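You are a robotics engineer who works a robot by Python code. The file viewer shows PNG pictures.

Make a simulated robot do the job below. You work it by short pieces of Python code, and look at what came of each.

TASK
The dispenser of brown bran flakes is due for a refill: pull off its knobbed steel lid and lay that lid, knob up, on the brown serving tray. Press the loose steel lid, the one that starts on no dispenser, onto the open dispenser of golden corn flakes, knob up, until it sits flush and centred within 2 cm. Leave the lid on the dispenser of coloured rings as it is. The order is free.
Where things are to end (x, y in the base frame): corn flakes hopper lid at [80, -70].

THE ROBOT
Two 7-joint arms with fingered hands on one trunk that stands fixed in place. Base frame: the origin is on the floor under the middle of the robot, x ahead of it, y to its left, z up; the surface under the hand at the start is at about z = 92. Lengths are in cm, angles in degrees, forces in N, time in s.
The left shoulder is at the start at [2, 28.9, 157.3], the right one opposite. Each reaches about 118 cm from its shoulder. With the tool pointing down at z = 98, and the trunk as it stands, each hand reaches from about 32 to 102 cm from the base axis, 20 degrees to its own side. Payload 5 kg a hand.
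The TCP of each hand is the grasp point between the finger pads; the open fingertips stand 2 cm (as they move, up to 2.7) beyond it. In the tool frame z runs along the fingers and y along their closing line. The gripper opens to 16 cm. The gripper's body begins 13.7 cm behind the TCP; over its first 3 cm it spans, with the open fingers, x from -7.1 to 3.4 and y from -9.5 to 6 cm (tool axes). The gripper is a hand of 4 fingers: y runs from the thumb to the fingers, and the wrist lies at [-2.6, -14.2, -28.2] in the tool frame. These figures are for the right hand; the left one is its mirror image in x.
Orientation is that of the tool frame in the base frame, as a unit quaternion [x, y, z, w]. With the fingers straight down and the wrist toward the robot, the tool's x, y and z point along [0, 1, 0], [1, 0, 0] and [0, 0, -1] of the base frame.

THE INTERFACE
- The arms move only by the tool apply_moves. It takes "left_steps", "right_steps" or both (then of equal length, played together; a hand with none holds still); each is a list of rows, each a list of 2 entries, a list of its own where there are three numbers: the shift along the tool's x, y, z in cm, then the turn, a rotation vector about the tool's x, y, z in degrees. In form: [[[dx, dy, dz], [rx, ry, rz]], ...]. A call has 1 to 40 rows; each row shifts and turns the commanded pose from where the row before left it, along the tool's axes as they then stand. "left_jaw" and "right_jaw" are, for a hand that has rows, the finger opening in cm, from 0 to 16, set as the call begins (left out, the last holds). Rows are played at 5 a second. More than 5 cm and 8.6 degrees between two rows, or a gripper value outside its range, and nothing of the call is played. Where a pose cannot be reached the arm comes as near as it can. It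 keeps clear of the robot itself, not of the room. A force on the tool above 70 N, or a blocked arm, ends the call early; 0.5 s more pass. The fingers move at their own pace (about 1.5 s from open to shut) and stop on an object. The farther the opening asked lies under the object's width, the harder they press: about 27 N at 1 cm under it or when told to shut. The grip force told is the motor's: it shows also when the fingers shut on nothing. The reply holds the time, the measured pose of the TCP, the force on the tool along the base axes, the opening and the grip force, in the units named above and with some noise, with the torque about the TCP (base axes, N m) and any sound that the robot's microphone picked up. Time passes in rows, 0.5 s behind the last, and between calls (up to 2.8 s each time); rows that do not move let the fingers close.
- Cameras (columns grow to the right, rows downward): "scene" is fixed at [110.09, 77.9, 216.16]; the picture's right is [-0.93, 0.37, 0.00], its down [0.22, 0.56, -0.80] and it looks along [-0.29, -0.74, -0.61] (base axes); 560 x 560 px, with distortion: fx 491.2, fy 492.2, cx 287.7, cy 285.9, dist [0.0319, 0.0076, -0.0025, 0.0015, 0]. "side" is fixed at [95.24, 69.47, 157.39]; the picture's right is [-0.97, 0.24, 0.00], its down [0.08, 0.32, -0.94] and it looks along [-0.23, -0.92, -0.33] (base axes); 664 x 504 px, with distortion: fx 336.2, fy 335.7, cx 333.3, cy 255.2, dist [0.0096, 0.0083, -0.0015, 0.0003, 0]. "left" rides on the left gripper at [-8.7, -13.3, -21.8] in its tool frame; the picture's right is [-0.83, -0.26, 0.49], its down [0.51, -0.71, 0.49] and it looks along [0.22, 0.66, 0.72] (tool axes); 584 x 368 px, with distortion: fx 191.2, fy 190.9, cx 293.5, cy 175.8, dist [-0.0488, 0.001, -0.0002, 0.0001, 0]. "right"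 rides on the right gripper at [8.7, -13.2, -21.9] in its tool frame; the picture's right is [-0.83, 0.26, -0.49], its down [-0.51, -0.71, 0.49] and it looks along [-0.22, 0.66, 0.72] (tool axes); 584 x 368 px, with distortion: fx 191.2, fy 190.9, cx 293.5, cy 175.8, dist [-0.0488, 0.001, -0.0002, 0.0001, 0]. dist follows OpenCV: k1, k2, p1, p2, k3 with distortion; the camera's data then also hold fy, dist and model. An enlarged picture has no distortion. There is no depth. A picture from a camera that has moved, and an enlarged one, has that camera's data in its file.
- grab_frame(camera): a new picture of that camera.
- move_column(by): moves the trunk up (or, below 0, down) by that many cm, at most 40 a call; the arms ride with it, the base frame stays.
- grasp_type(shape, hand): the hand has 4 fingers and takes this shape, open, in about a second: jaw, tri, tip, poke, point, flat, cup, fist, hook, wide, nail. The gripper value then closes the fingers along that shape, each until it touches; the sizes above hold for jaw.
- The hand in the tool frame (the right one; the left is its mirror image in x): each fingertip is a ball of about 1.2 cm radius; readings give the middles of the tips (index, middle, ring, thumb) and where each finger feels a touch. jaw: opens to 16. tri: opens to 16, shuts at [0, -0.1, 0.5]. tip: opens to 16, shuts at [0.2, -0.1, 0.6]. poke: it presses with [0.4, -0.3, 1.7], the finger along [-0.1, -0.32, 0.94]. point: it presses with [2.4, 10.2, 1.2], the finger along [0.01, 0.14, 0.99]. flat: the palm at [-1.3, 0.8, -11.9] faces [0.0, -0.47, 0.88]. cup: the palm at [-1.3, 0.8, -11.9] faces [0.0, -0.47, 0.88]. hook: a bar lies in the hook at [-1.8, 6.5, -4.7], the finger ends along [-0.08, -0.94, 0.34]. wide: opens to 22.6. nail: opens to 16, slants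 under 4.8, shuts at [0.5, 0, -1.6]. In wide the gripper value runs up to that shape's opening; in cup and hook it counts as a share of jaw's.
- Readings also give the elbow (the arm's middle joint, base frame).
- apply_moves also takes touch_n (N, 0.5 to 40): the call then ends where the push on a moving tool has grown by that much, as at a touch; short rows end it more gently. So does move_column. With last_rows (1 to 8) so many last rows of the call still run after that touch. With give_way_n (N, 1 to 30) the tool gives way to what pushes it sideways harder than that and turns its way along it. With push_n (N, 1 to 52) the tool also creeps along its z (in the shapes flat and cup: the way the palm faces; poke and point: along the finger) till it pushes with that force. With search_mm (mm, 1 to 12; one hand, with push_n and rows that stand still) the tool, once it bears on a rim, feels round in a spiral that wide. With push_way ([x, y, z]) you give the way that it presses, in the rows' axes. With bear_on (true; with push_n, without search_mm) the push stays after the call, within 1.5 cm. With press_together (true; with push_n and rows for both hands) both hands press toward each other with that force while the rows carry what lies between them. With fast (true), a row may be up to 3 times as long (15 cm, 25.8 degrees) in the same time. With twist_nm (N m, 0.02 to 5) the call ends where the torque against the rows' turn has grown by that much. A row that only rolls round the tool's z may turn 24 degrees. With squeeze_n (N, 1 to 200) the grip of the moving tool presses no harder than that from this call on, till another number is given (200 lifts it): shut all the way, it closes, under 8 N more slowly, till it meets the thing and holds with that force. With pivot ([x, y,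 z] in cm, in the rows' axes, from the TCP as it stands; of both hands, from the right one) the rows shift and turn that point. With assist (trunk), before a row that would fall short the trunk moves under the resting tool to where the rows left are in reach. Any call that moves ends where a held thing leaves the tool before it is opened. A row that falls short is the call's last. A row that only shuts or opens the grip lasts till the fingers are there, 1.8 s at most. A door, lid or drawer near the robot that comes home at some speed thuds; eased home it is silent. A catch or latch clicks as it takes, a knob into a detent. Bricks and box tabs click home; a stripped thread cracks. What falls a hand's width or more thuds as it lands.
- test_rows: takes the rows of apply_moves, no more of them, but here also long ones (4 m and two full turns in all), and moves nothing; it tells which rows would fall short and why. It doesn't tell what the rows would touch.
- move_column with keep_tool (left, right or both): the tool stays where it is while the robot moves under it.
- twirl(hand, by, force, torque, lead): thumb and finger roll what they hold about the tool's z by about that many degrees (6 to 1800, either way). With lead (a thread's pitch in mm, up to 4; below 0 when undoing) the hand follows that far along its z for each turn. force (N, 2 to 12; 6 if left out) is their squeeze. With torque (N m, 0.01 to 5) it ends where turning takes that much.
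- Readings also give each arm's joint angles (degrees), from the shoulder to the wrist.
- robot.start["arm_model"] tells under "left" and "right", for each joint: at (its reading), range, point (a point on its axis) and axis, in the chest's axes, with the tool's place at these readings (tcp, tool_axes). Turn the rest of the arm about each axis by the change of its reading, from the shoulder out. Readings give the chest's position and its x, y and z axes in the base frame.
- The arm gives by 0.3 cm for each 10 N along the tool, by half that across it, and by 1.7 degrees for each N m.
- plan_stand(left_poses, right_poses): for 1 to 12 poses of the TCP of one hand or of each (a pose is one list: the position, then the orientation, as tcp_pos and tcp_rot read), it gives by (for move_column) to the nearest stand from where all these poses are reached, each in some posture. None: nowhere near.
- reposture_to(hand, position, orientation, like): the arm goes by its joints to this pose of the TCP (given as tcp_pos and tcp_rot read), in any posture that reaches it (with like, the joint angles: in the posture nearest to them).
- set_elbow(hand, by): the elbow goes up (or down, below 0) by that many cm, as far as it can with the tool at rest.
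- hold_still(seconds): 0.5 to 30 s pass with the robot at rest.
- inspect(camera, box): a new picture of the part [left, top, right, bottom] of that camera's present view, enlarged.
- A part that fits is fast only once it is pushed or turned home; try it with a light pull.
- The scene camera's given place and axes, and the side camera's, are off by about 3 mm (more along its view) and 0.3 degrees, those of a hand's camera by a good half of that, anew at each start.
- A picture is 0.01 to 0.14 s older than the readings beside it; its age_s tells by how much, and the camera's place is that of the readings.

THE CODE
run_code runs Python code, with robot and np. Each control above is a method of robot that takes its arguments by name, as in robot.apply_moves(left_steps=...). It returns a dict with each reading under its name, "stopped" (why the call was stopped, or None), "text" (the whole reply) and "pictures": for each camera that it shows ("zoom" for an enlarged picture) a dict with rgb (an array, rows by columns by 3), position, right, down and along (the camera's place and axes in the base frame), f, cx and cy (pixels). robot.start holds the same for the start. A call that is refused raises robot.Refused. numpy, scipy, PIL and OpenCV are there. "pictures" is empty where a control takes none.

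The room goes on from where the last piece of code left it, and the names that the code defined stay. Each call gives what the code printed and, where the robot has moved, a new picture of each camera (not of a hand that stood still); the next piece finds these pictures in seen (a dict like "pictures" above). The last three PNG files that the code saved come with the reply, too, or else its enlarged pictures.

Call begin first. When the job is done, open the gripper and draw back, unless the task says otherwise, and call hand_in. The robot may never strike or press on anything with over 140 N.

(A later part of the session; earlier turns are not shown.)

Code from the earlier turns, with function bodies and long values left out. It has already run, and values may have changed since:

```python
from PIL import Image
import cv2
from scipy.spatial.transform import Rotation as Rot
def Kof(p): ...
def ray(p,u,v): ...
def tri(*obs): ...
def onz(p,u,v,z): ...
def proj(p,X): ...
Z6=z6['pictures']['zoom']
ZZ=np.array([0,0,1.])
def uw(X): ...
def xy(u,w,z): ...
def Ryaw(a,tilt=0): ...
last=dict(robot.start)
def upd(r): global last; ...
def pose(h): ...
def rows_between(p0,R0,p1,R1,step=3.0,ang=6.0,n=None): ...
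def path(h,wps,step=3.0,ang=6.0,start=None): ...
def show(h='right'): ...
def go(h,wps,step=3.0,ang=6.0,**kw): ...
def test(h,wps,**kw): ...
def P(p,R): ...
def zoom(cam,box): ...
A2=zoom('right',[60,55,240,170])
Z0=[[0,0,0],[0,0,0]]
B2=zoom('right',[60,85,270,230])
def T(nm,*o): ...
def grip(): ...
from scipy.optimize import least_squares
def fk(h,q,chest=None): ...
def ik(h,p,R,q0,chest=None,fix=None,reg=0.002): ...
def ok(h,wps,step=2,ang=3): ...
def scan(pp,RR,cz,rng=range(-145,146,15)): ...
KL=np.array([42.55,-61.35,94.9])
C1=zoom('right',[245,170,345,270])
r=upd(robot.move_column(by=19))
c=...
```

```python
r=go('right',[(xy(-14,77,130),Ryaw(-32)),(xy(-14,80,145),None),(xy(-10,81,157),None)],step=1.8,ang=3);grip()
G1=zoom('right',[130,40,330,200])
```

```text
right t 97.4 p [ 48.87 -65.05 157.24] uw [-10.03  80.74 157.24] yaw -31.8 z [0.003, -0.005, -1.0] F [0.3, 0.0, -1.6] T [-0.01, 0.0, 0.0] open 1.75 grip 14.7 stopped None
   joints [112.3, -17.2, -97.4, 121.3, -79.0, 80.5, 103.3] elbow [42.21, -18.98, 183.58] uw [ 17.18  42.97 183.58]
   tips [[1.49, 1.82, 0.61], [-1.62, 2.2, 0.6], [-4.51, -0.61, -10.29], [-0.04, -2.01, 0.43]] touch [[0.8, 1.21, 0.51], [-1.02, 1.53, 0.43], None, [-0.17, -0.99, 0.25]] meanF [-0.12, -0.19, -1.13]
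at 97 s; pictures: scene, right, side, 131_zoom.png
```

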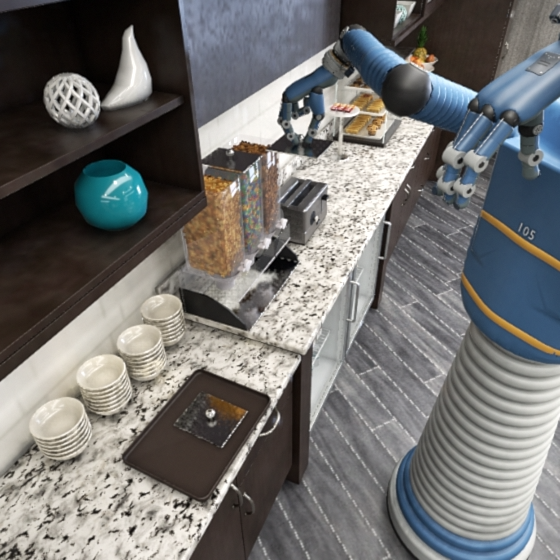

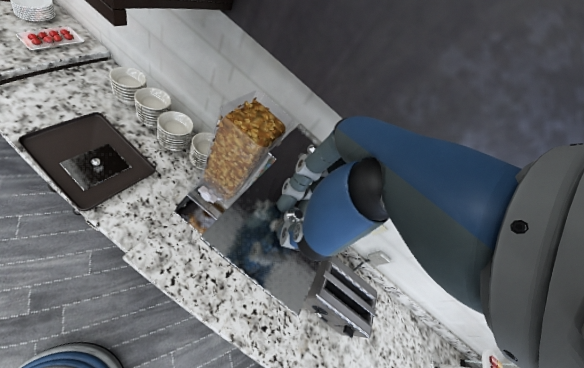

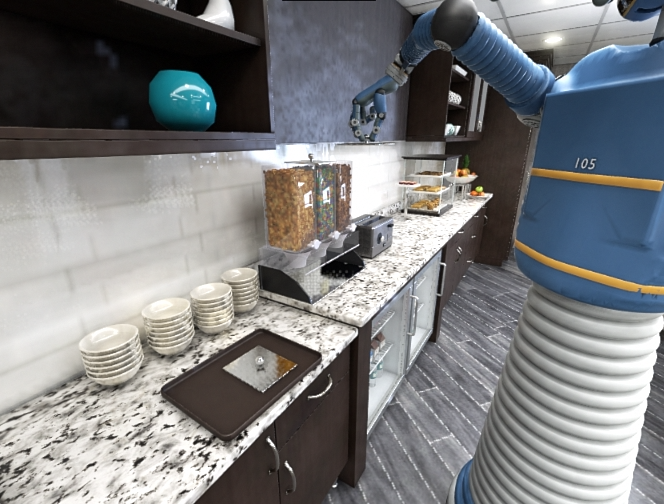

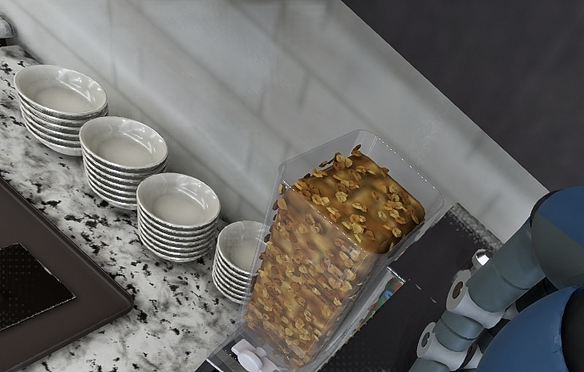

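```python
U5=np.array([1,1,0])/2**.5;W5=np.array([1,-1,0])/2**.5
def ab(X): X=np.array(X,float);return np.array([X@U5,X@W5,X[2]])
def fromab(a,b,z): return a*U5+b*W5+z*ZZ
def overlay(p,polys,name,sc=2):
    im=cv2.resize(np.ascontiguousarray(p['rgb']),None,fx=sc,fy=sc,interpolation=cv2.INTER_CUBIC)
    for poly,col in polys:
        uv=(proj(p,poly)+0.5)*sc-0.5
        for i in range(len(uv)):
            a,b=uv[i-1],uv[i]
            for t in np.linspace(0,1,14): cv2.circle(im,tuple(np.round(a+(b-a)*t).astype(int).tolist()),2,col,-1)
    Image.fromarray(im).save(name)
def rect(a,b,z,ha=7.5,hb=9): return [fromab(a+i*ha,b+j*hb,z) for i,j in ((-1,-1),(-1,1),(1,1),(1,-1))]
for nm,p,pts in [('B2 rings',B2,[(248,245),(398,105),(537,186),(451,337)]),('A2 rings',A2,[(243,239),(412,132),(564,226),(455,350)])]:
    c=np.array([ab(onz(p,*q,147.0)) for q in pts]);print(nm,c[:,:2].round(2).tolist(),c.mean(0))
for nm,p,pts in [('B2 corn',B2,[(250,23),(355,90),(40,90),(180,26),(25,146),(190,221)]),('A2 corn',A2,[(250,38),(370,110),(30,82),(180,37),(20,118),(190,214)])]:
    c=np.array([ab(onz(p,*q,146.55)) for q in pts]);print(nm,c[:,:2].round(2).tolist())
print(ab([80,-70,0]),ab([68.5,-80.5,0]))
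a0,b0=7.0,105.6
overlay(B2,[(rect(a0,b0,146.55),(255,0,0)),(rect(a0-15.5,b0,147),(0,255,0))],'o1.png')
overlay(A2,[(rect(a0,b0,146.55),(255,0,0)),(rect(a0-15.5,b0,147),(0,255,0))],'o2.png')
overlay(Z6,[(rect(a0,b0,146.55),(255,0,0)),(rect(a0-15.5,b0,147),(0,255,0))],'o3.png')
```

```text
B2 rings [[-0.95, 96.71], [-1.06, 114.73], [-16.0, 114.72], [-15.87, 96.92]] [ -8.47 105.77 147.  ]
A2 rings [[-0.7, 96.62], [-0.75, 114.56], [-15.81, 114.59], [-15.76, 96.8]] [ -8.26 105.64 147.  ]
B2 corn [[12.57, 114.69], [2.65, 114.05], [15.17, 100.33], [15.0, 110.62], [12.42, 96.58], [2.86, 96.69]]
A2 corn [[13.17, 114.36], [3.09, 114.59], [15.35, 99.76], [15.17, 110.26], [13.23, 97.01], [2.83, 96.67]]
[  7.07 106.07   0.  ] [ -8.49 105.36   0.  ]
at 97 s; pictures: o1.png, o2.png, o3.png
```

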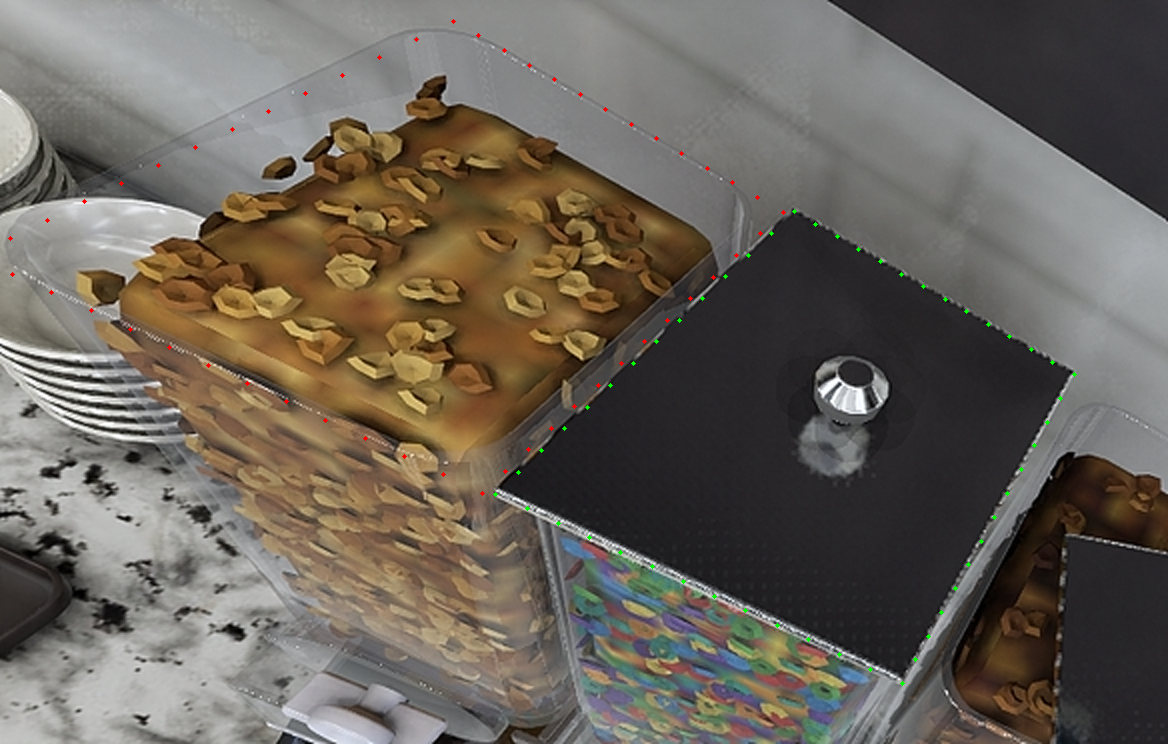

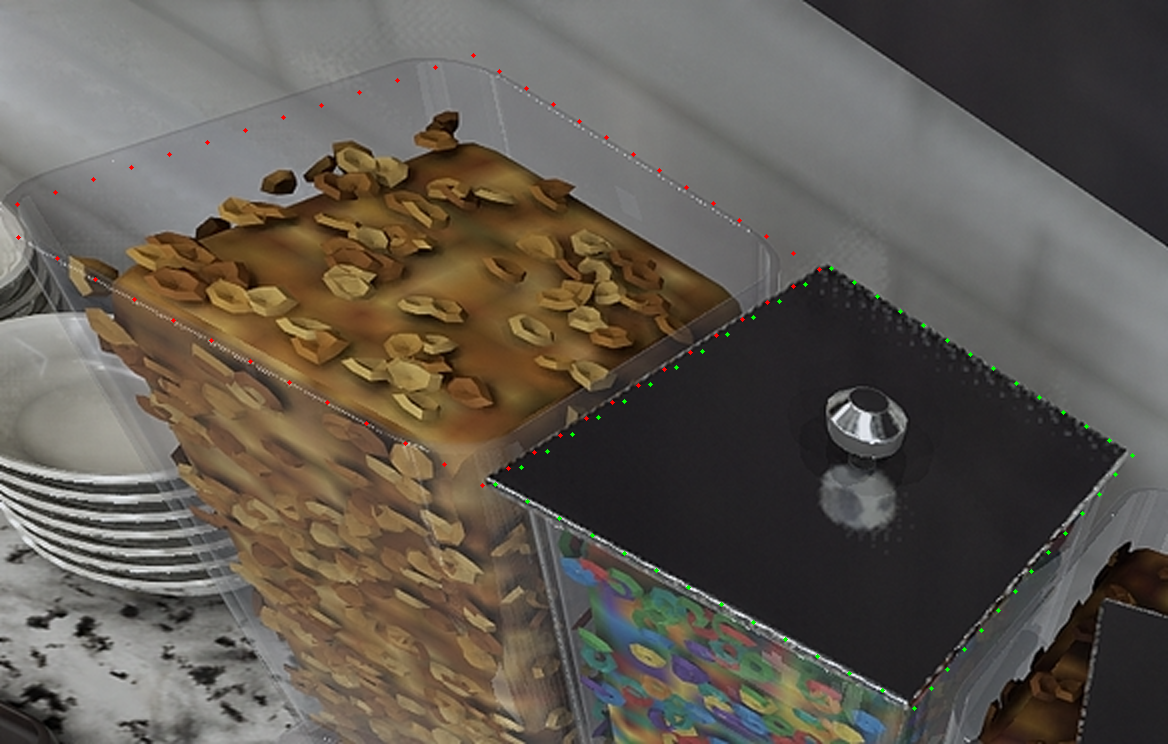

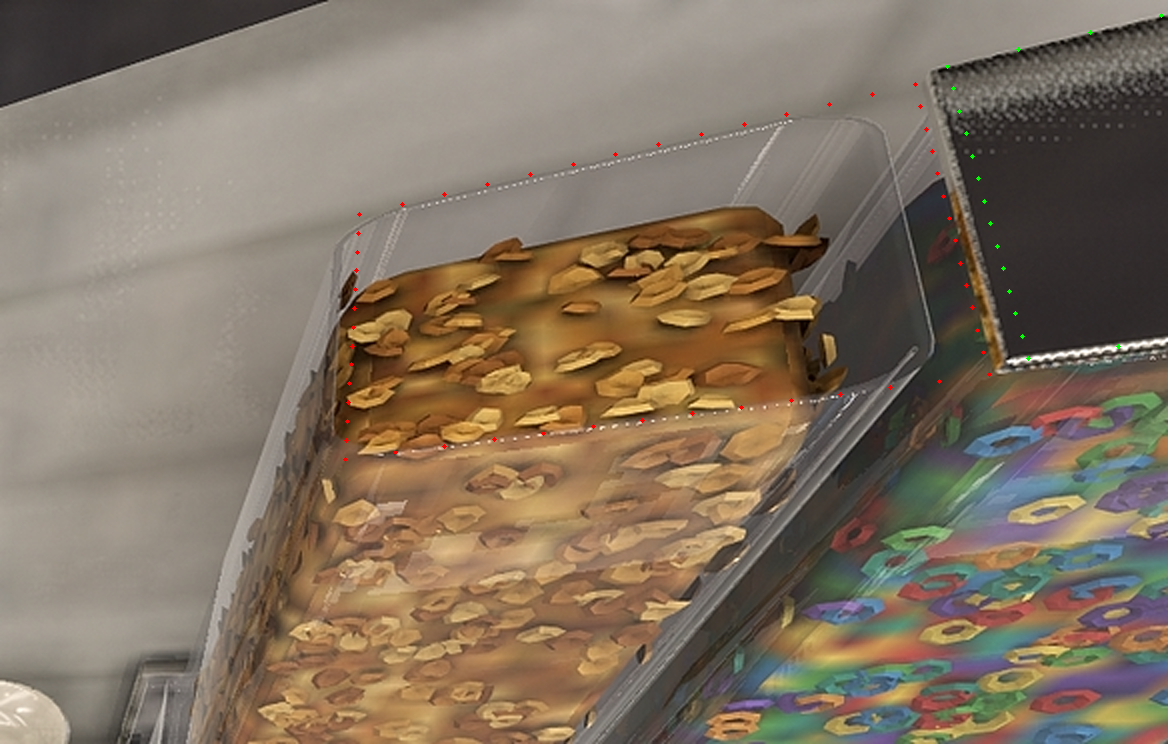

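```python
TG=fromab(7.55,105.65,0);print(TG)
c=[(xy(9,90,156.5),Ryaw(-32)),(TG+[-0.15,0.15,155.5],None),(TG+[-0.15,0.15,152.5],None)]
if ok('right',c,1.6,3):
    r=go('right',c,step=1.6,ang=3);r=upd(robot.hold_still(seconds=0.6));show();grip()
H1=zoom('right',[180,135,360,335]);H2=zoom('side',[255,135,345,185]);H3=zoom('scene',[165,115,275,225])
```

```text
[ 80.04 -69.37   0.  ]
26 every row is in reach
right t 103.5 p [ 80.03 -69.16 152.51] uw [  9.53 105.34 152.51] yaw -31.8 z [0.003, 0.002, -1.0] F [-0.6, 0.3, -1.3] T [-0.01, 0.0, -0.05] open 1.75 grip 15.1 stopped None
   joints [100.7, -6.3, -93.7, 72.6, -76.0, 67.5, 141.7] elbow [45.8, -27.29, 174.97] uw [ 13.99  51.45 174.97]
right t 104.1 p [ 79.99 -69.14 152.54] uw [  9.51 105.3  152.54] yaw -31.8 z [0.003, 0.002, -1.0] F [0.0, -0.9, -1.6] T [-0.02, 0.02, -0.02] open 1.75 grip 14.9 stopped None
   joints [100.7, -6.4, -93.7, 72.7, -76.0, 67.5, 141.6] elbow [45.73, -27.45, 175.21] uw [ 13.83  51.51 175.21]
   tips [[1.49, 1.82, 0.61], [-1.45, 2.16, 0.65], [-4.51, -0.61, -10.29], [-0.02, -2.13, 0.4]] touch [[0.74, 1.21, 0.52], [-0.94, 1.5, 0.41], None, [-0.14, -0.99, 0.29]] meanF [-0.02, -0.42, -1.58]
at 104 s; pictures: scene, right, side, 136_zoom.png, 137_zoom.png, 138_zoom.png
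```

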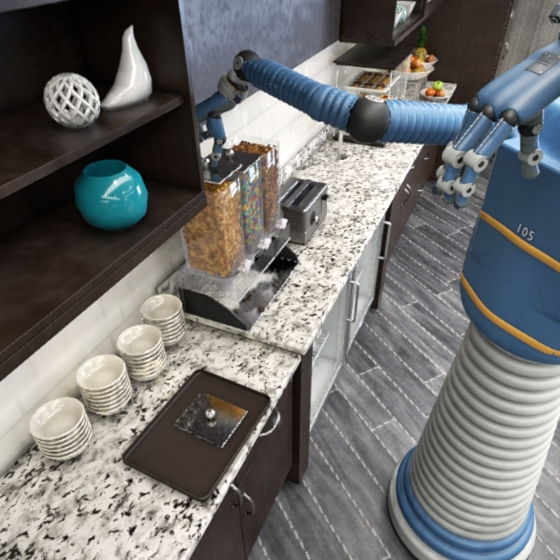

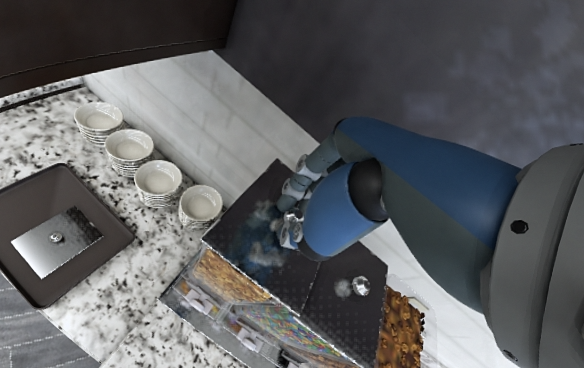

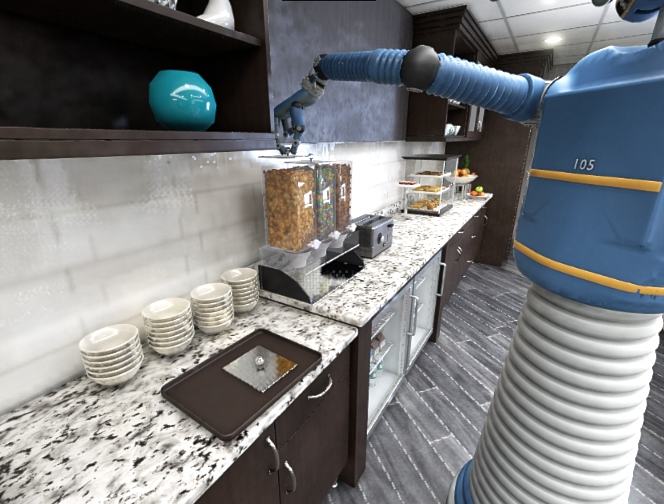

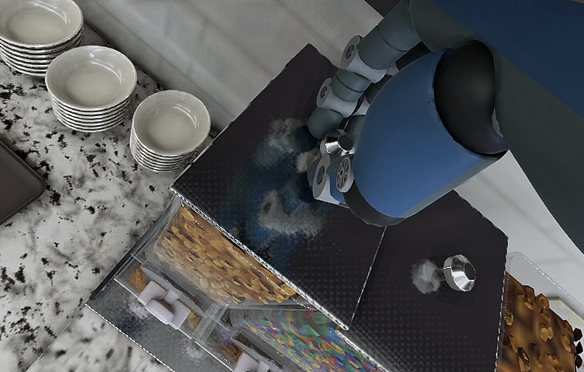

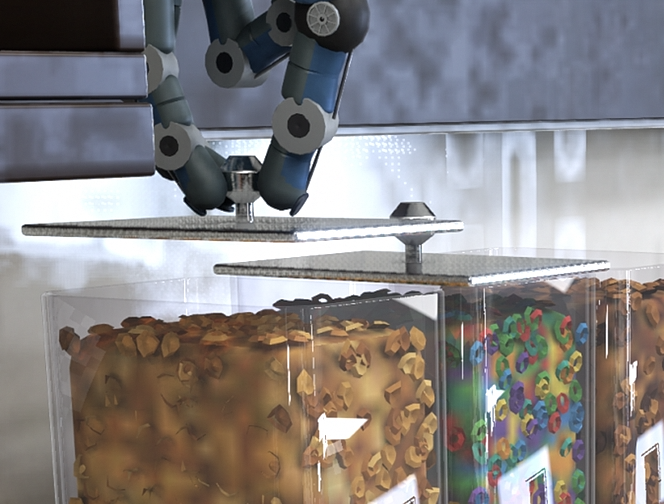

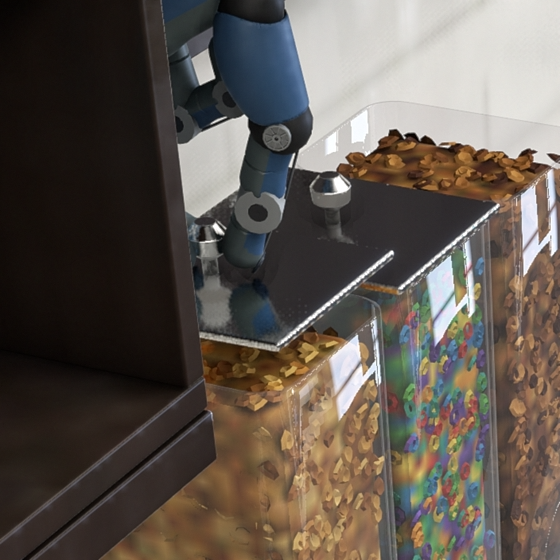

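```python
RC=np.array([-8.4,105.65,147.0])
def corner(c,i,j,Rm=None):
    v=U5*7.5*i+W5*9*j
    return fromab(*c)+(v if Rm is None else Rm.apply(v))
ref={'H2':(H2,[((1,1),(215,266)),((1,-1),(443,277)),((-1,-1),(610,262))]),'H3':(H3,[((1,-1),(400,289)),((-1,-1),(498,203))]),'H1':(H1,[((-1,1),(507,238))])}
off={}
for k,(p,l) in ref.items():
    e=np.array([np.array(q)-proj(p,corner(RC,*ij))[0] for ij,q in l]);off[k]=e.mean(0);print(k,e.tolist())
print('knob',proj(H1,fromab(RC[0],RC[1],150.7)),proj(H2,fromab(RC[0],RC[1],150.7)),proj(H3,fromab(RC[0],RC[1],150.7)))
off['H1']=np.zeros(2)
obs=[(H1,off['H1'],(1,1),(310,43)),(H1,off['H1'],(1,-1),(170,187)),(H1,off['H1'],(-1,-1),(347,328)),
     (H2,off['H2'],(1,1),(22,227)),(H2,off['H2'],(1,-1),(296,233)),(H2,off['H2'],(-1,-1),(464,222)),(H3,off['H3'],(1,-1),(278,346)),(H3,off['H3'],(-1,-1),(393,252))]
def fitlid(obs,x0):
    def f(x):
        Rm=Rot.from_rotvec(np.radians(x[3]*U5+x[4]*W5+x[5]*ZZ))
        return np.concatenate([proj(p,corner(x[:3],*ij,Rm))[0]+o-np.array(q) for p,o,ij,q in obs])
    s=least_squares(f,x0);print('a,b,z, rot a,b,z',s.x,'res',s.fun.round(1));return s.x
x=fitlid(obs,[7.5,105.6,150,0,0,0]);print(ab(last['right_tcp_pos']))
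```

```text
H2 [[15.65263464686933, -4.46169200455256], [-12.886456534521017, -5.5434173435945695], [14.85985767004911, -4.179520100835475]]
H3 [[-6.300009030016668, -3.6249726590596083], [-8.457005419433983, -5.56468577861267]]
H1 [[-0.8945799158389036, 1.8597272212384155]]
knob [[471.16 270.4 ]] [[398.02 202.98]] [[336.35 175.52]]
a,b,z, rot a,b,z [  7.38 105.21 149.93   0.49   0.61   0.23] res [-0.2  1.2  0.1  2.8  0.6  4.6 -3.9 -0.1 -4.7  1.3 -4.5  1.2  2.8 -2.4
  3.8 -1.1]
[  7.67 105.45 152.54]
at 104 s; pictures: none, as the robot has not moved
```

```python
off['H2']=np.array([15.4,-4.5]);off['H3']=np.array([-7.2,-3.5])
obs=[(H1,off['H1'],(1,1),(310,43)),(H1,off['H1'],(1,-1),(170,187)),(H1,off['H1'],(-1,-1),(347,328)),
     (H2,off['H2'],(1,1),(22,227)),(H2,off['H2'],(1,-1),(296,233)),(H2,off['H2'],(-1,-1),(464,222)),(H3,off['H3'],(1,-1),(278,346)),(H3,off['H3'],(-1,-1),(393,252))]
x=fitlid(obs,[7.5,105.6,150,0,0,0])
H4=zoom('left',[495,10,584,100])
```

```text
a,b,z, rot a,b,z [  7.57 105.38 149.97   0.55   0.5    0.38] res [-1.  -1.  -0.1 -0.9  0.3  0.   0.7  0.   0.3  1.   0.4  0.3 -0.6 -1.
  0.1 -0.3]
at 104 s; pictures: 140_zoom.png
```

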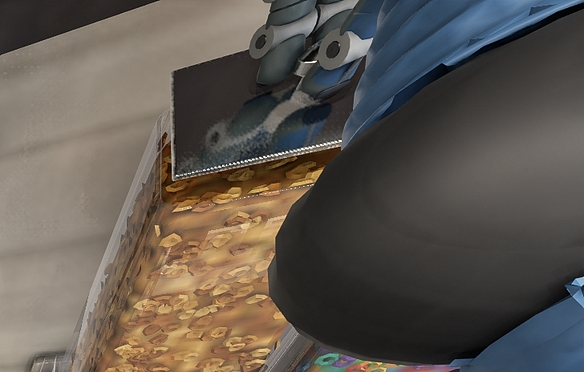

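```python
p,R=pose('right')
dR=Rot.from_rotvec(np.radians(-0.4*U5-0.4*W5-0.3*ZZ))
p1=p+0.18*W5+np.array([0,0,-1.7]);R1=dR*R
r=go('right',[(p1,R1)],step=0.5);r=upd(robot.hold_still(seconds=0.6));show();print(ab(last['right_tcp_pos']))
r=upd(robot.apply_moves(right_steps=[[[0,0,0.15],[0,0,0]]]*14,touch_n=3));show();print(ab(last['right_tcp_pos']));print([l for l in r['text'].split('\n') if 'sound' in l or 'hear' in l])
r=upd(robot.hold_still(seconds=0.8));show();grip()
H1=zoom('right',[180,135,360,335]);H2=zoom('side',[255,135,345,185]);H3=zoom('scene',[165,115,275,225])
```

```text
right t 105.3 p [ 79.83 -69.36 150.86] uw [  9.24 105.35 150.86] yaw -32.3 z [-0.001, -0.007, -1.0] F [-1.6, -0.1, -1.4] T [0.04, 0.0, 0.03] open 1.82 grip 14.8 stopped None
   joints [99.6, -6.6, -93.2, 73.1, -75.7, 66.2, 141.7] elbow [45.88, -26.96, 174.23] uw [ 14.28  51.26 174.23]
right t 105.9 p [ 79.83 -69.35 150.86] uw [  9.25 105.34 150.86] yaw -32.3 z [-0.001, -0.007, -1.0] F [1.0, -0.2, -0.7] T [0.01, -0.03, 0.0] open 1.82 grip 15.5 stopped None
   joints [99.6, -6.7, -93.2, 73.1, -75.7, 66.2, 141.7] elbow [45.88, -26.96, 174.23] uw [ 14.28  51.26 174.23]
[  7.41 105.49 150.86]
right t 108.9 p [ 80.   -69.24 149.42] uw [  9.45 105.38 149.42] yaw -32.3 z [-0.002, -0.005, -1.0] F [-0.3, -0.5, -0.6] T [0.0, 0.01, 0.03] open 1.87 grip 14.6 stopped stopped in row 12 (right hand): the force on the tool changed by as much as was asked; the commanded pose now lies on the row's line, as far along as the tool got
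   joints [98.9, -6.8, -92.4, 73.5, -75.0, 65.3, 141.1] elbow [46.33, -27.17, 173.65] uw [ 14.45  51.73 173.65]
[  7.61 105.53 149.42]
[]
right t 109.7 p [ 79.93 -69.38 149.53] uw [  9.3  105.43 149.53] yaw -32.3 z [0.0, -0.004, -1.0] F [1.1, 0.0, 0.0] T [0.05, 0.0, -0.04] open 1.87 grip 15.0 stopped None
   joints [98.9, -6.9, -92.3, 73.7, -74.9, 65.3, 141.0] elbow [46.33, -27.17, 173.65] uw [ 14.45  51.73 173.65]
   tips [[1.51, 1.86, 0.61], [-1.62, 2.11, 0.39], [-4.51, -0.61, -10.29], [-0.02, -2.13, 0.4]] touch [[0.75, 1.2, 0.5], [-0.91, 1.44, 0.38], None, [-0.06, -1.09, 0.32]] meanF [0.28, -0.4, -0.22]
at 110 s; pictures: scene, right, side, 145_zoom.png, 146_zoom.png, 147_zoom.png
```

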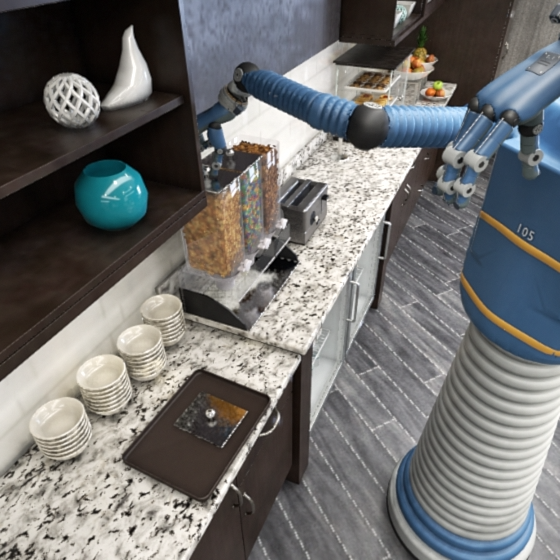

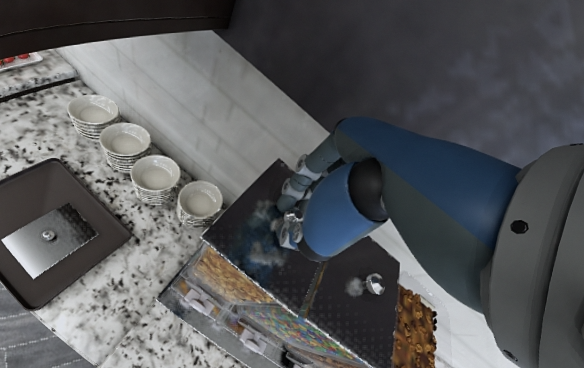

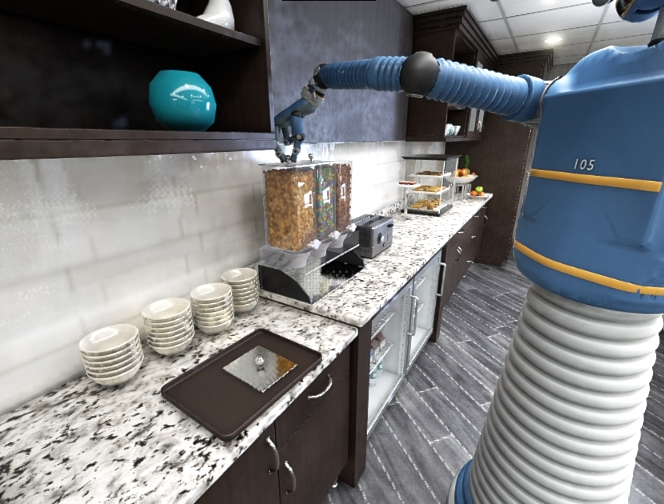

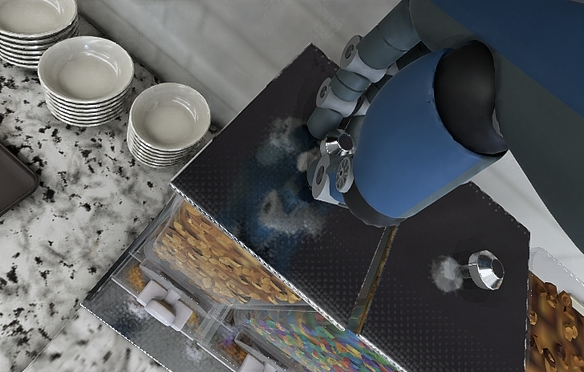

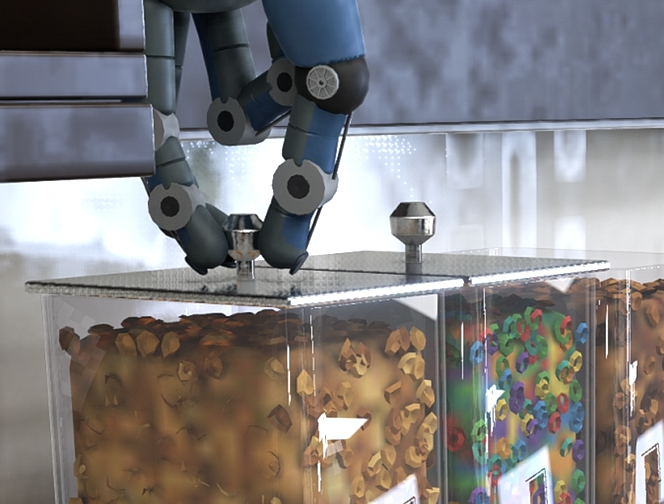

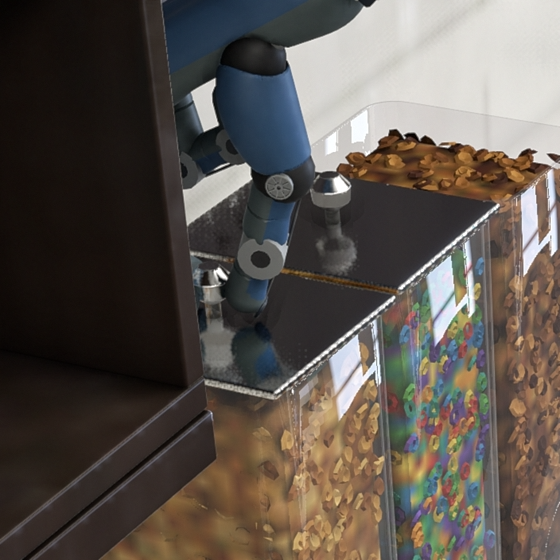

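```python
def brief(r): print('\n'.join(l for l in r['text'].split('\n') if not l.startswith(('left_','chest','trunk','right_joint','right_elbow','right_shape'))));print('--')
r=upd(robot.apply_moves(right_steps=[Z0]*12,push_n=12));brief(r)
H1=zoom('right',[180,135,360,335]);H2=zoom('side',[255,135,345,185])
```

```text
time_s: 112.2
right_tcp_pos: [79.94, -69.13, 149.11]
right_tcp_rot: [0.876, 0.482, -0.002, 0.005]
right_ft_force: [-0.5, 1.0, 10.1]
right_mean force: [-0.08, -0.13, 8.18]
right_ft_torque: [0.02, 0.01, 0.0]
right_opening: 1.93
right_grasp_force: 15.3
right_fingertips: [[1.51, 1.86, 0.61], [-1.59, 2.1, 0.37], [-4.51, -0.61, -10.29], [0.08, -1.93, 0.34]]
right_touch: [[0.75, 1.1, 0.51], [-1.04, 1.41, 0.25], -, [0.14, -1.24, 0.58]]
right joints allow a turn about the tool's z of: [20.0, -70.0]
--
at 112 s; pictures: scene, side, 150_zoom.png, 151_zoom.png
```

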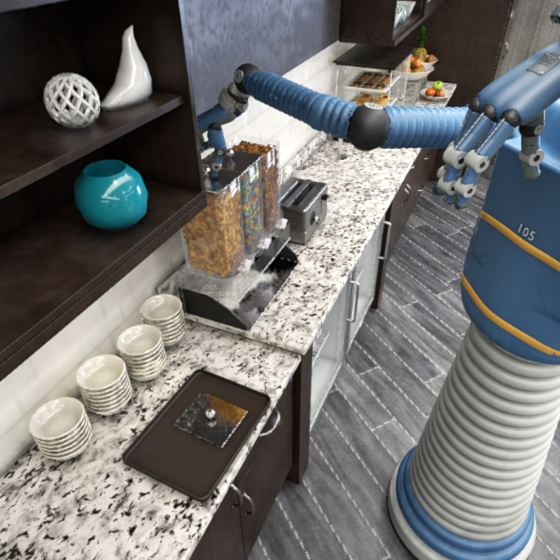

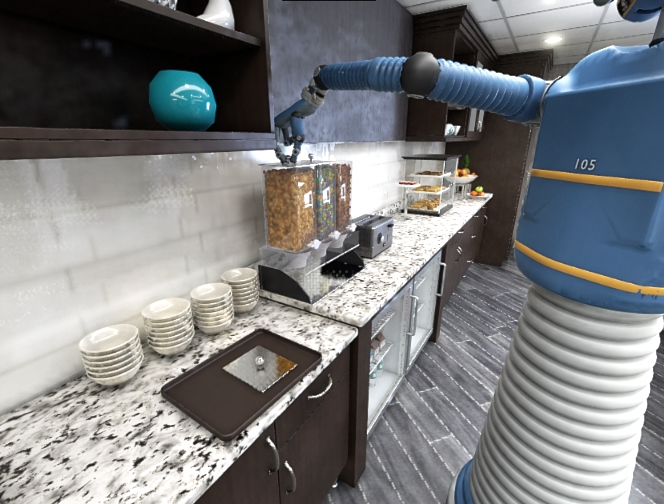

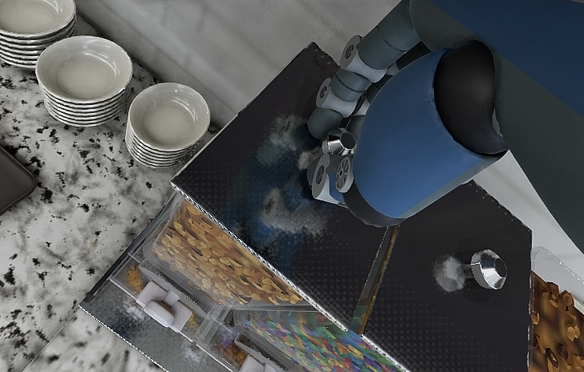

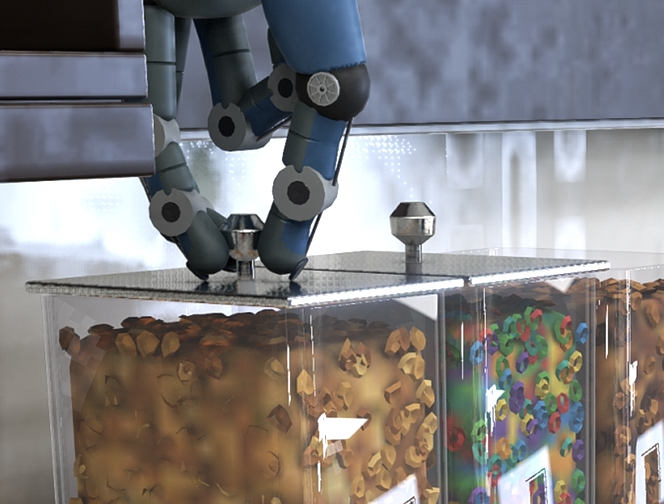

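```python
r=upd(robot.apply_moves(right_steps=[Z0]*16,push_n=25));brief(r)
H1=zoom('right',[180,135,360,335]);H2=zoom('side',[255,135,345,185])
```

```text
time_s: 115.6
right_tcp_pos: [79.89, -69.16, 149.1]
right_tcp_rot: [0.877, 0.481, -0.001, 0.003]
right_ft_force: [-0.9, -0.9, 22.6]
right_mean force: [-1.65, -0.29, 22.02]
right_ft_torque: [0.22, 0.16, -0.01]
right_opening: 1.94
right_grasp_force: 15.1
right_fingertips: [[1.48, 1.87, 0.7], [-1.55, 2.26, 0.47], [-4.51, -0.61, -10.29], [-0.09, -2.08, 0.25]]
right_touch: [[0.86, 1.33, 0.87], [-1.04, 1.54, 0.38], -, [0.23, -1.7, 1.17]]
right joints allow a turn about the tool's z of: [20.0, -70.0]
--
at 116 s; pictures: scene, side, 154_zoom.png, 155_zoom.png
```

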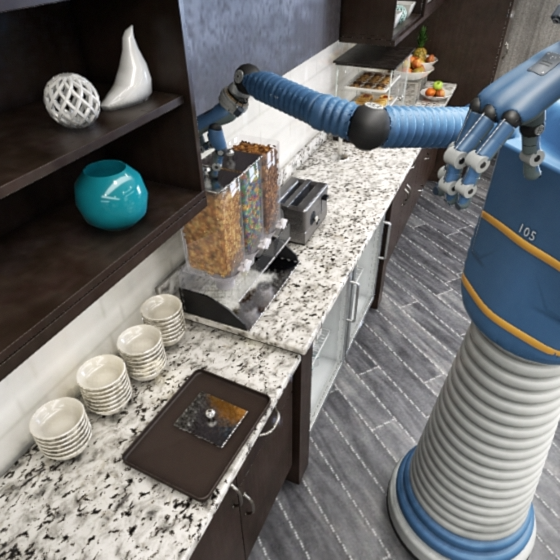

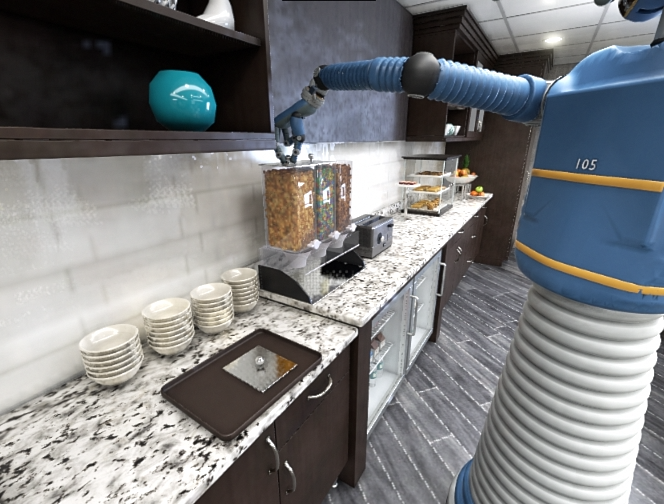

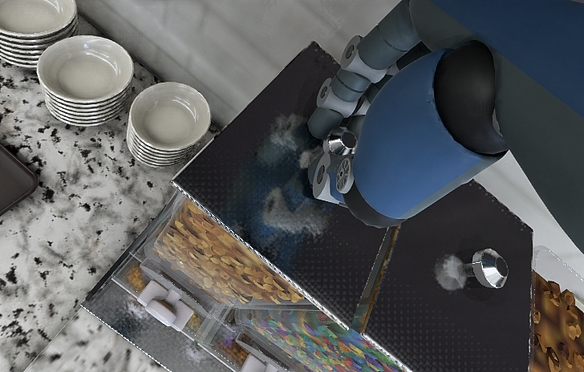

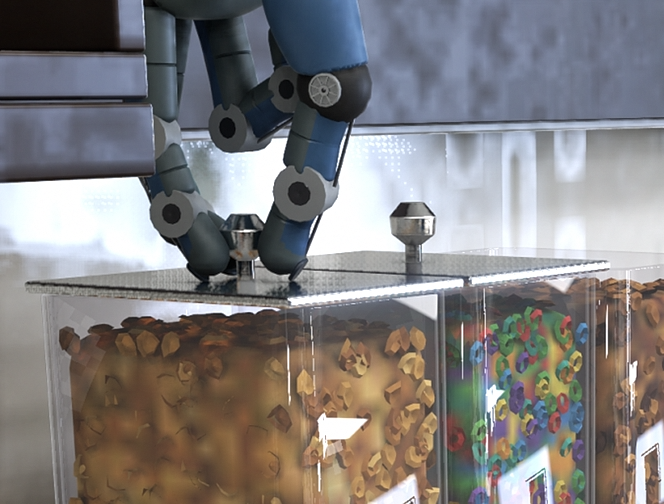

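```python
for i in range(16):
    d=0.2 if i<2 else 0.1
    r=upd(robot.apply_moves(right_steps=[[[0,0,-d],[0,0,0]],Z0,Z0,Z0]))
    f=r['right_mean force'];print(i,r['right_tcp_pos'],f,r['right_opening'],r['stopped'],[k for k in r if 'sound' in k])
    if f[2]<-4 or r['right_tcp_pos'][2]>149.9: break
H1=zoom('right',[180,135,360,335]);H2=zoom('side',[255,135,345,185])
```

```text
0 [79.91, -69.17, 149.1] [-1.38, -0.09, 18.1] 1.93 None []
1 [79.92, -69.18, 149.1] [-1.21, -0.02, 16.72] 1.93 None []
2 [79.92, -69.18, 149.11] [-1.64, 0.75, 15.21] 1.93 None []
3 [79.92, -69.18, 149.11] [-1.47, 0.49, 13.66] 1.93 None []
4 [79.92, -69.18, 149.11] [-1.0, 0.37, 12.11] 1.93 None []
5 [79.92, -69.19, 149.11] [-1.33, 1.32, 9.21] 1.93 None []
6 [79.92, -69.19, 149.11] [-0.78, 0.98, 8.58] 1.93 None []
7 [79.92, -69.19, 149.12] [-0.98, 1.26, 6.91] 1.92 None []
8 [79.92, -69.2, 149.12] [-1.22, 1.65, 5.62] 1.92 None []
9 [79.93, -69.21, 149.13] [-0.47, 1.39, 4.09] 1.92 None []
10 [79.95, -69.29, 149.19] [-0.35, 0.89, 2.54] 1.92 None []
11 [79.92, -69.27, 149.19] [0.41, -0.53, 1.03] 1.91 None []
12 [79.91, -69.33, 149.22] [-0.55, 0.11, -0.82] 1.91 None []
13 [79.97, -69.32, 149.27] [-0.32, -0.37, -1.59] 1.9 None []
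14 [79.98, -69.32, 149.4] [-0.03, 0.06, -1.78] 1.9 None []
15 [79.95, -69.31, 149.54] [-0.05, 0.09, -1.99] 1.9 None []
at 130 s; pictures: scene, right, side, 173_zoom.png, 174_zoom.png
```

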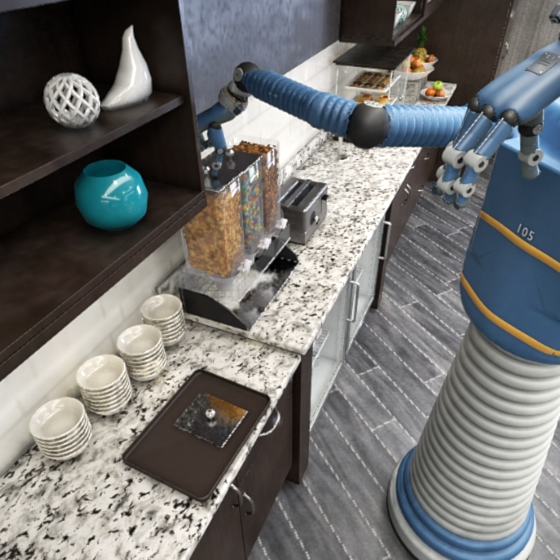

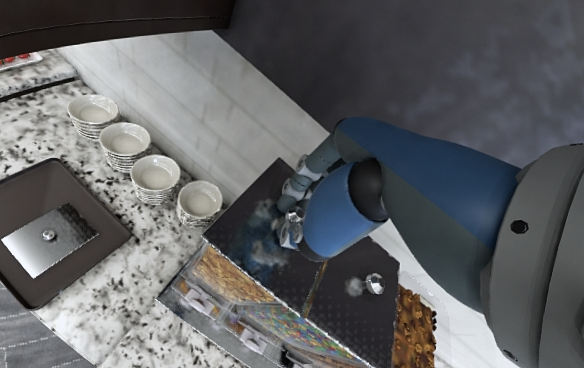

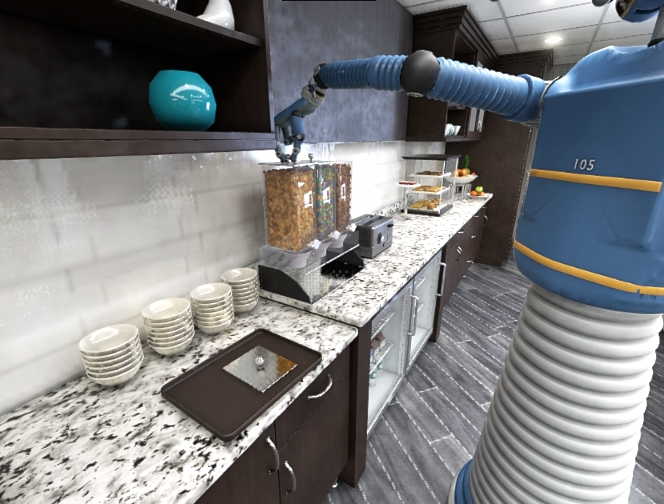

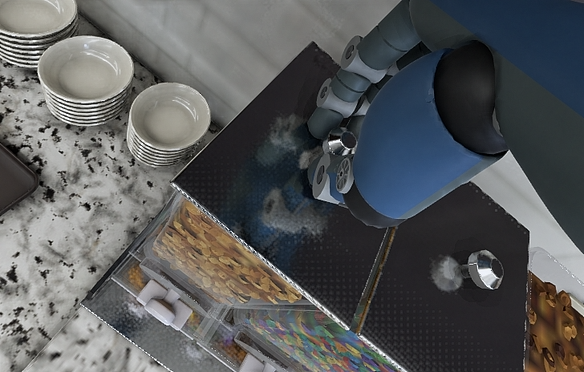

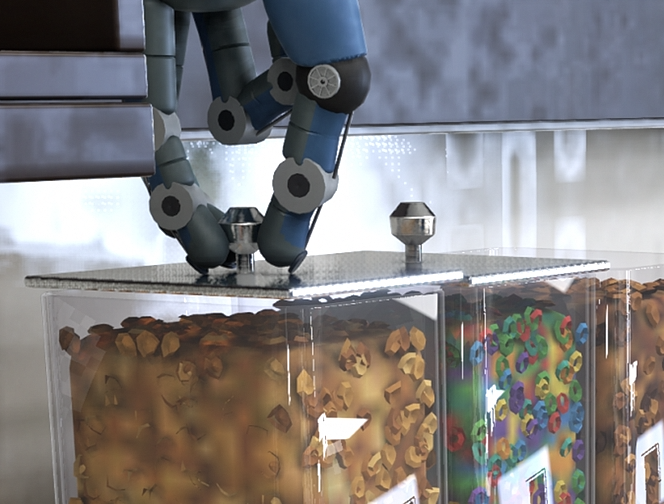

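```python
r=upd(robot.apply_moves(right_steps=[[[-0.02,0.02,0.1],[0,0,0]]]*6,touch_n=3));brief(r)
r=upd(robot.apply_moves(right_steps=[Z0]*10,push_n=20));brief(r)
r=upd(robot.apply_moves(right_steps=[Z0]*20,push_n=42));brief(r)
H1=zoom('right',[180,135,360,335]);H2=zoom('side',[255,135,345,185])
```

```text
time_s: 131.9
right_tcp_pos: [80.0, -69.26, 149.15]
right_tcp_rot: [0.876, 0.482, -0.001, 0.002]
right_ft_force: [-0.1, 0.0, -0.1]
right_ft_torque: [-0.02, -0.01, -0.03]
right_opening: 1.9
right_grasp_force: 14.5
right_fingertips: [[1.48, 1.87, 0.7], [-1.55, 2.26, 0.47], [-4.51, -0.61, -10.29], [-0.09, -2.08, 0.25]]
right_touch: [[0.82, 1.16, 0.42], [-1.04, 1.53, 0.33], -, [-0.12, -0.9, 0.21]]
right joints allow a turn about the tool's z of: [20.0, -70.0]
stopped in row 6 (right hand): the force on the tool changed by as much as was asked; the commanded pose now lies on the row's line, as far along as the tool got
--
time_s: 134.1
right_tcp_pos: [80.01, -69.26, 149.12]
right_tcp_rot: [0.876, 0.482, -0.001, 0.003]
right_ft_force: [-2.0, -0.5, 19.4]
right_mean force: [-0.94, -0.97, 15.24]
right_ft_torque: [0.17, 0.11, -0.02]
right_opening: 1.88
right_grasp_force: 14.8
right_fingertips: [[1.48, 1.87, 0.7], [-1.55, 2.26, 0.47], [-4.51, -0.61, -10.29], [-0.09, -2.08, 0.25]]
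right_touch: [[0.85, 1.37, 0.84], [-0.96, 1.46, 0.39], -, [0.29, -1.62, 1.04]]
right joints allow a turn about the tool's z of: [20.0, -70.0]
--
time_s: 138.3
right_tcp_pos: [80.11, -69.23, 149.1]
right_tcp_rot: [0.877, 0.481, 0.001, 0.004]
right_ft_force: [-3.6, -3.0, 40.7]
right_mean force: [-2.79, -2.51, 38.58]
right_ft_torque: [0.43, 0.24, -0.03]
right_opening: 1.96
right_grasp_force: 15.0
right_fingertips: [[1.48, 1.87, 0.7], [-1.55, 2.26, 0.47], [-4.51, -0.61, -10.29], [-0.09, -2.08, 0.25]]
right_touch: [[0.99, 1.58, 1.33], [-1.05, 1.54, 0.4], -, [0.37, -1.87, 1.48]]
right joints allow a turn about the tool's z of: [20.0, -70.0]
--
at 138 s; pictures: scene, right, left, side, 179_zoom.png, 180_zoom.png
```

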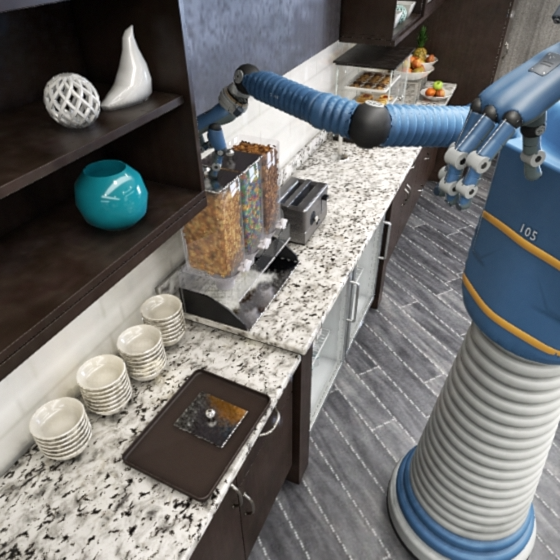

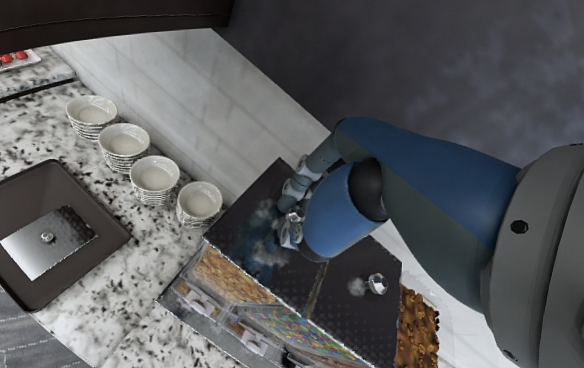

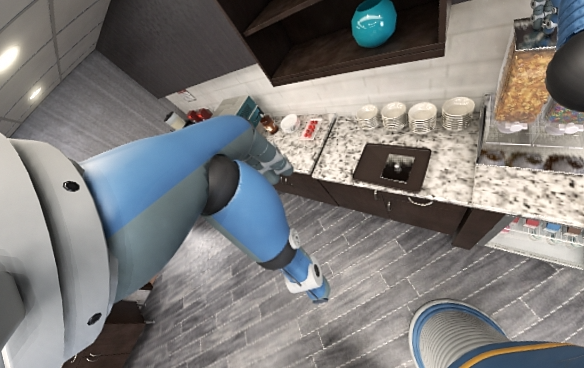

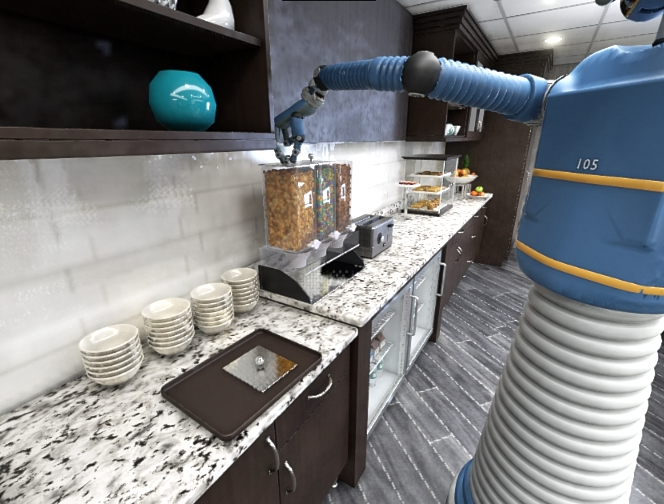

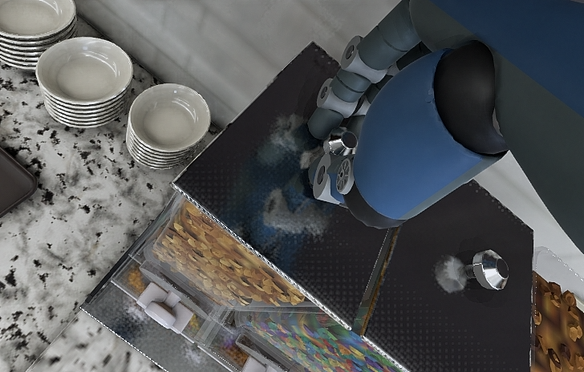

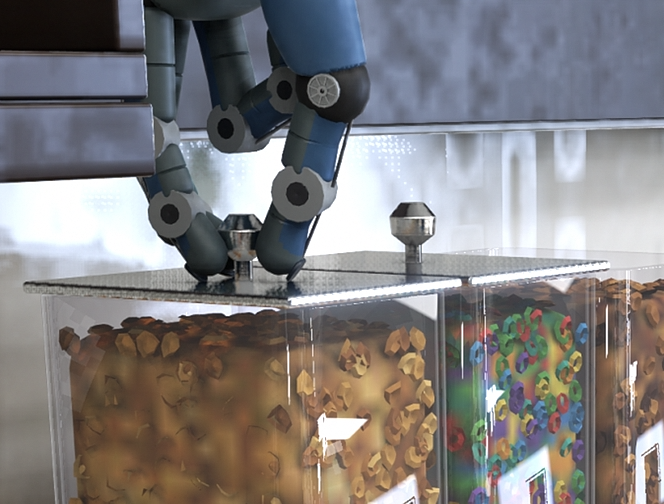

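```python
def ease(nmax=24):
    f=last['right_mean force']
    for i in range(nmax):
        d=0.5 if f[2]>16 else (0.25 if f[2]>6 else 0.1)
        r=upd(robot.apply_moves(right_steps=[[[0,0,-d],[0,0,0]],Z0,Z0,Z0]))
        f=r['right_mean force'];print(i,r['right_tcp_pos'],f,r['right_opening'],r['stopped'],[k for k in r if 'sound' in k])
        if f[2]<-4 or r['right_tcp_pos'][2]>149.5: break
ease()
H1=zoom('right',[180,135,360,335]);H2=zoom('side',[255,135,345,185])
```

```text
0 [80.13, -69.24, 149.1] [-2.56, -1.68, 31.18] 1.97 None []
1 [80.13, -69.24, 149.11] [-1.68, -1.59, 24.12] 1.97 None []
2 [80.14, -69.25, 149.11] [-1.09, -0.59, 16.6] 1.95 None []
3 [80.11, -69.25, 149.12] [0.17, -0.66, 8.88] 1.95 None []
4 [80.13, -69.26, 149.13] [-0.51, 0.25, 4.43] 1.94 None []
5 [80.13, -69.26, 149.13] [-0.48, 0.48, 4.04] 1.94 None []
6 [80.1, -69.26, 149.14] [1.03, -0.2, 2.8] 1.94 None []
7 [80.08, -69.27, 149.15] [0.07, 0.24, -0.62] 1.91 None []
8 [79.99, -69.37, 149.14] [0.13, -0.11, -1.36] 1.91 None []
9 [79.97, -69.31, 149.15] [-0.1, -0.22, -1.49] 1.91 None []
10 [79.99, -69.18, 149.4] [-0.1, 0.16, -1.61] 1.91 None []
11 [80.11, -69.3, 149.44] [0.23, 0.18, -1.61] 1.91 None []
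12 [80.06, -69.12, 149.63] [-0.17, 0.17, -1.82] 1.9 None []
at 151 s; pictures: scene, right, left, side, 195_zoom.png, 196_zoom.png
```

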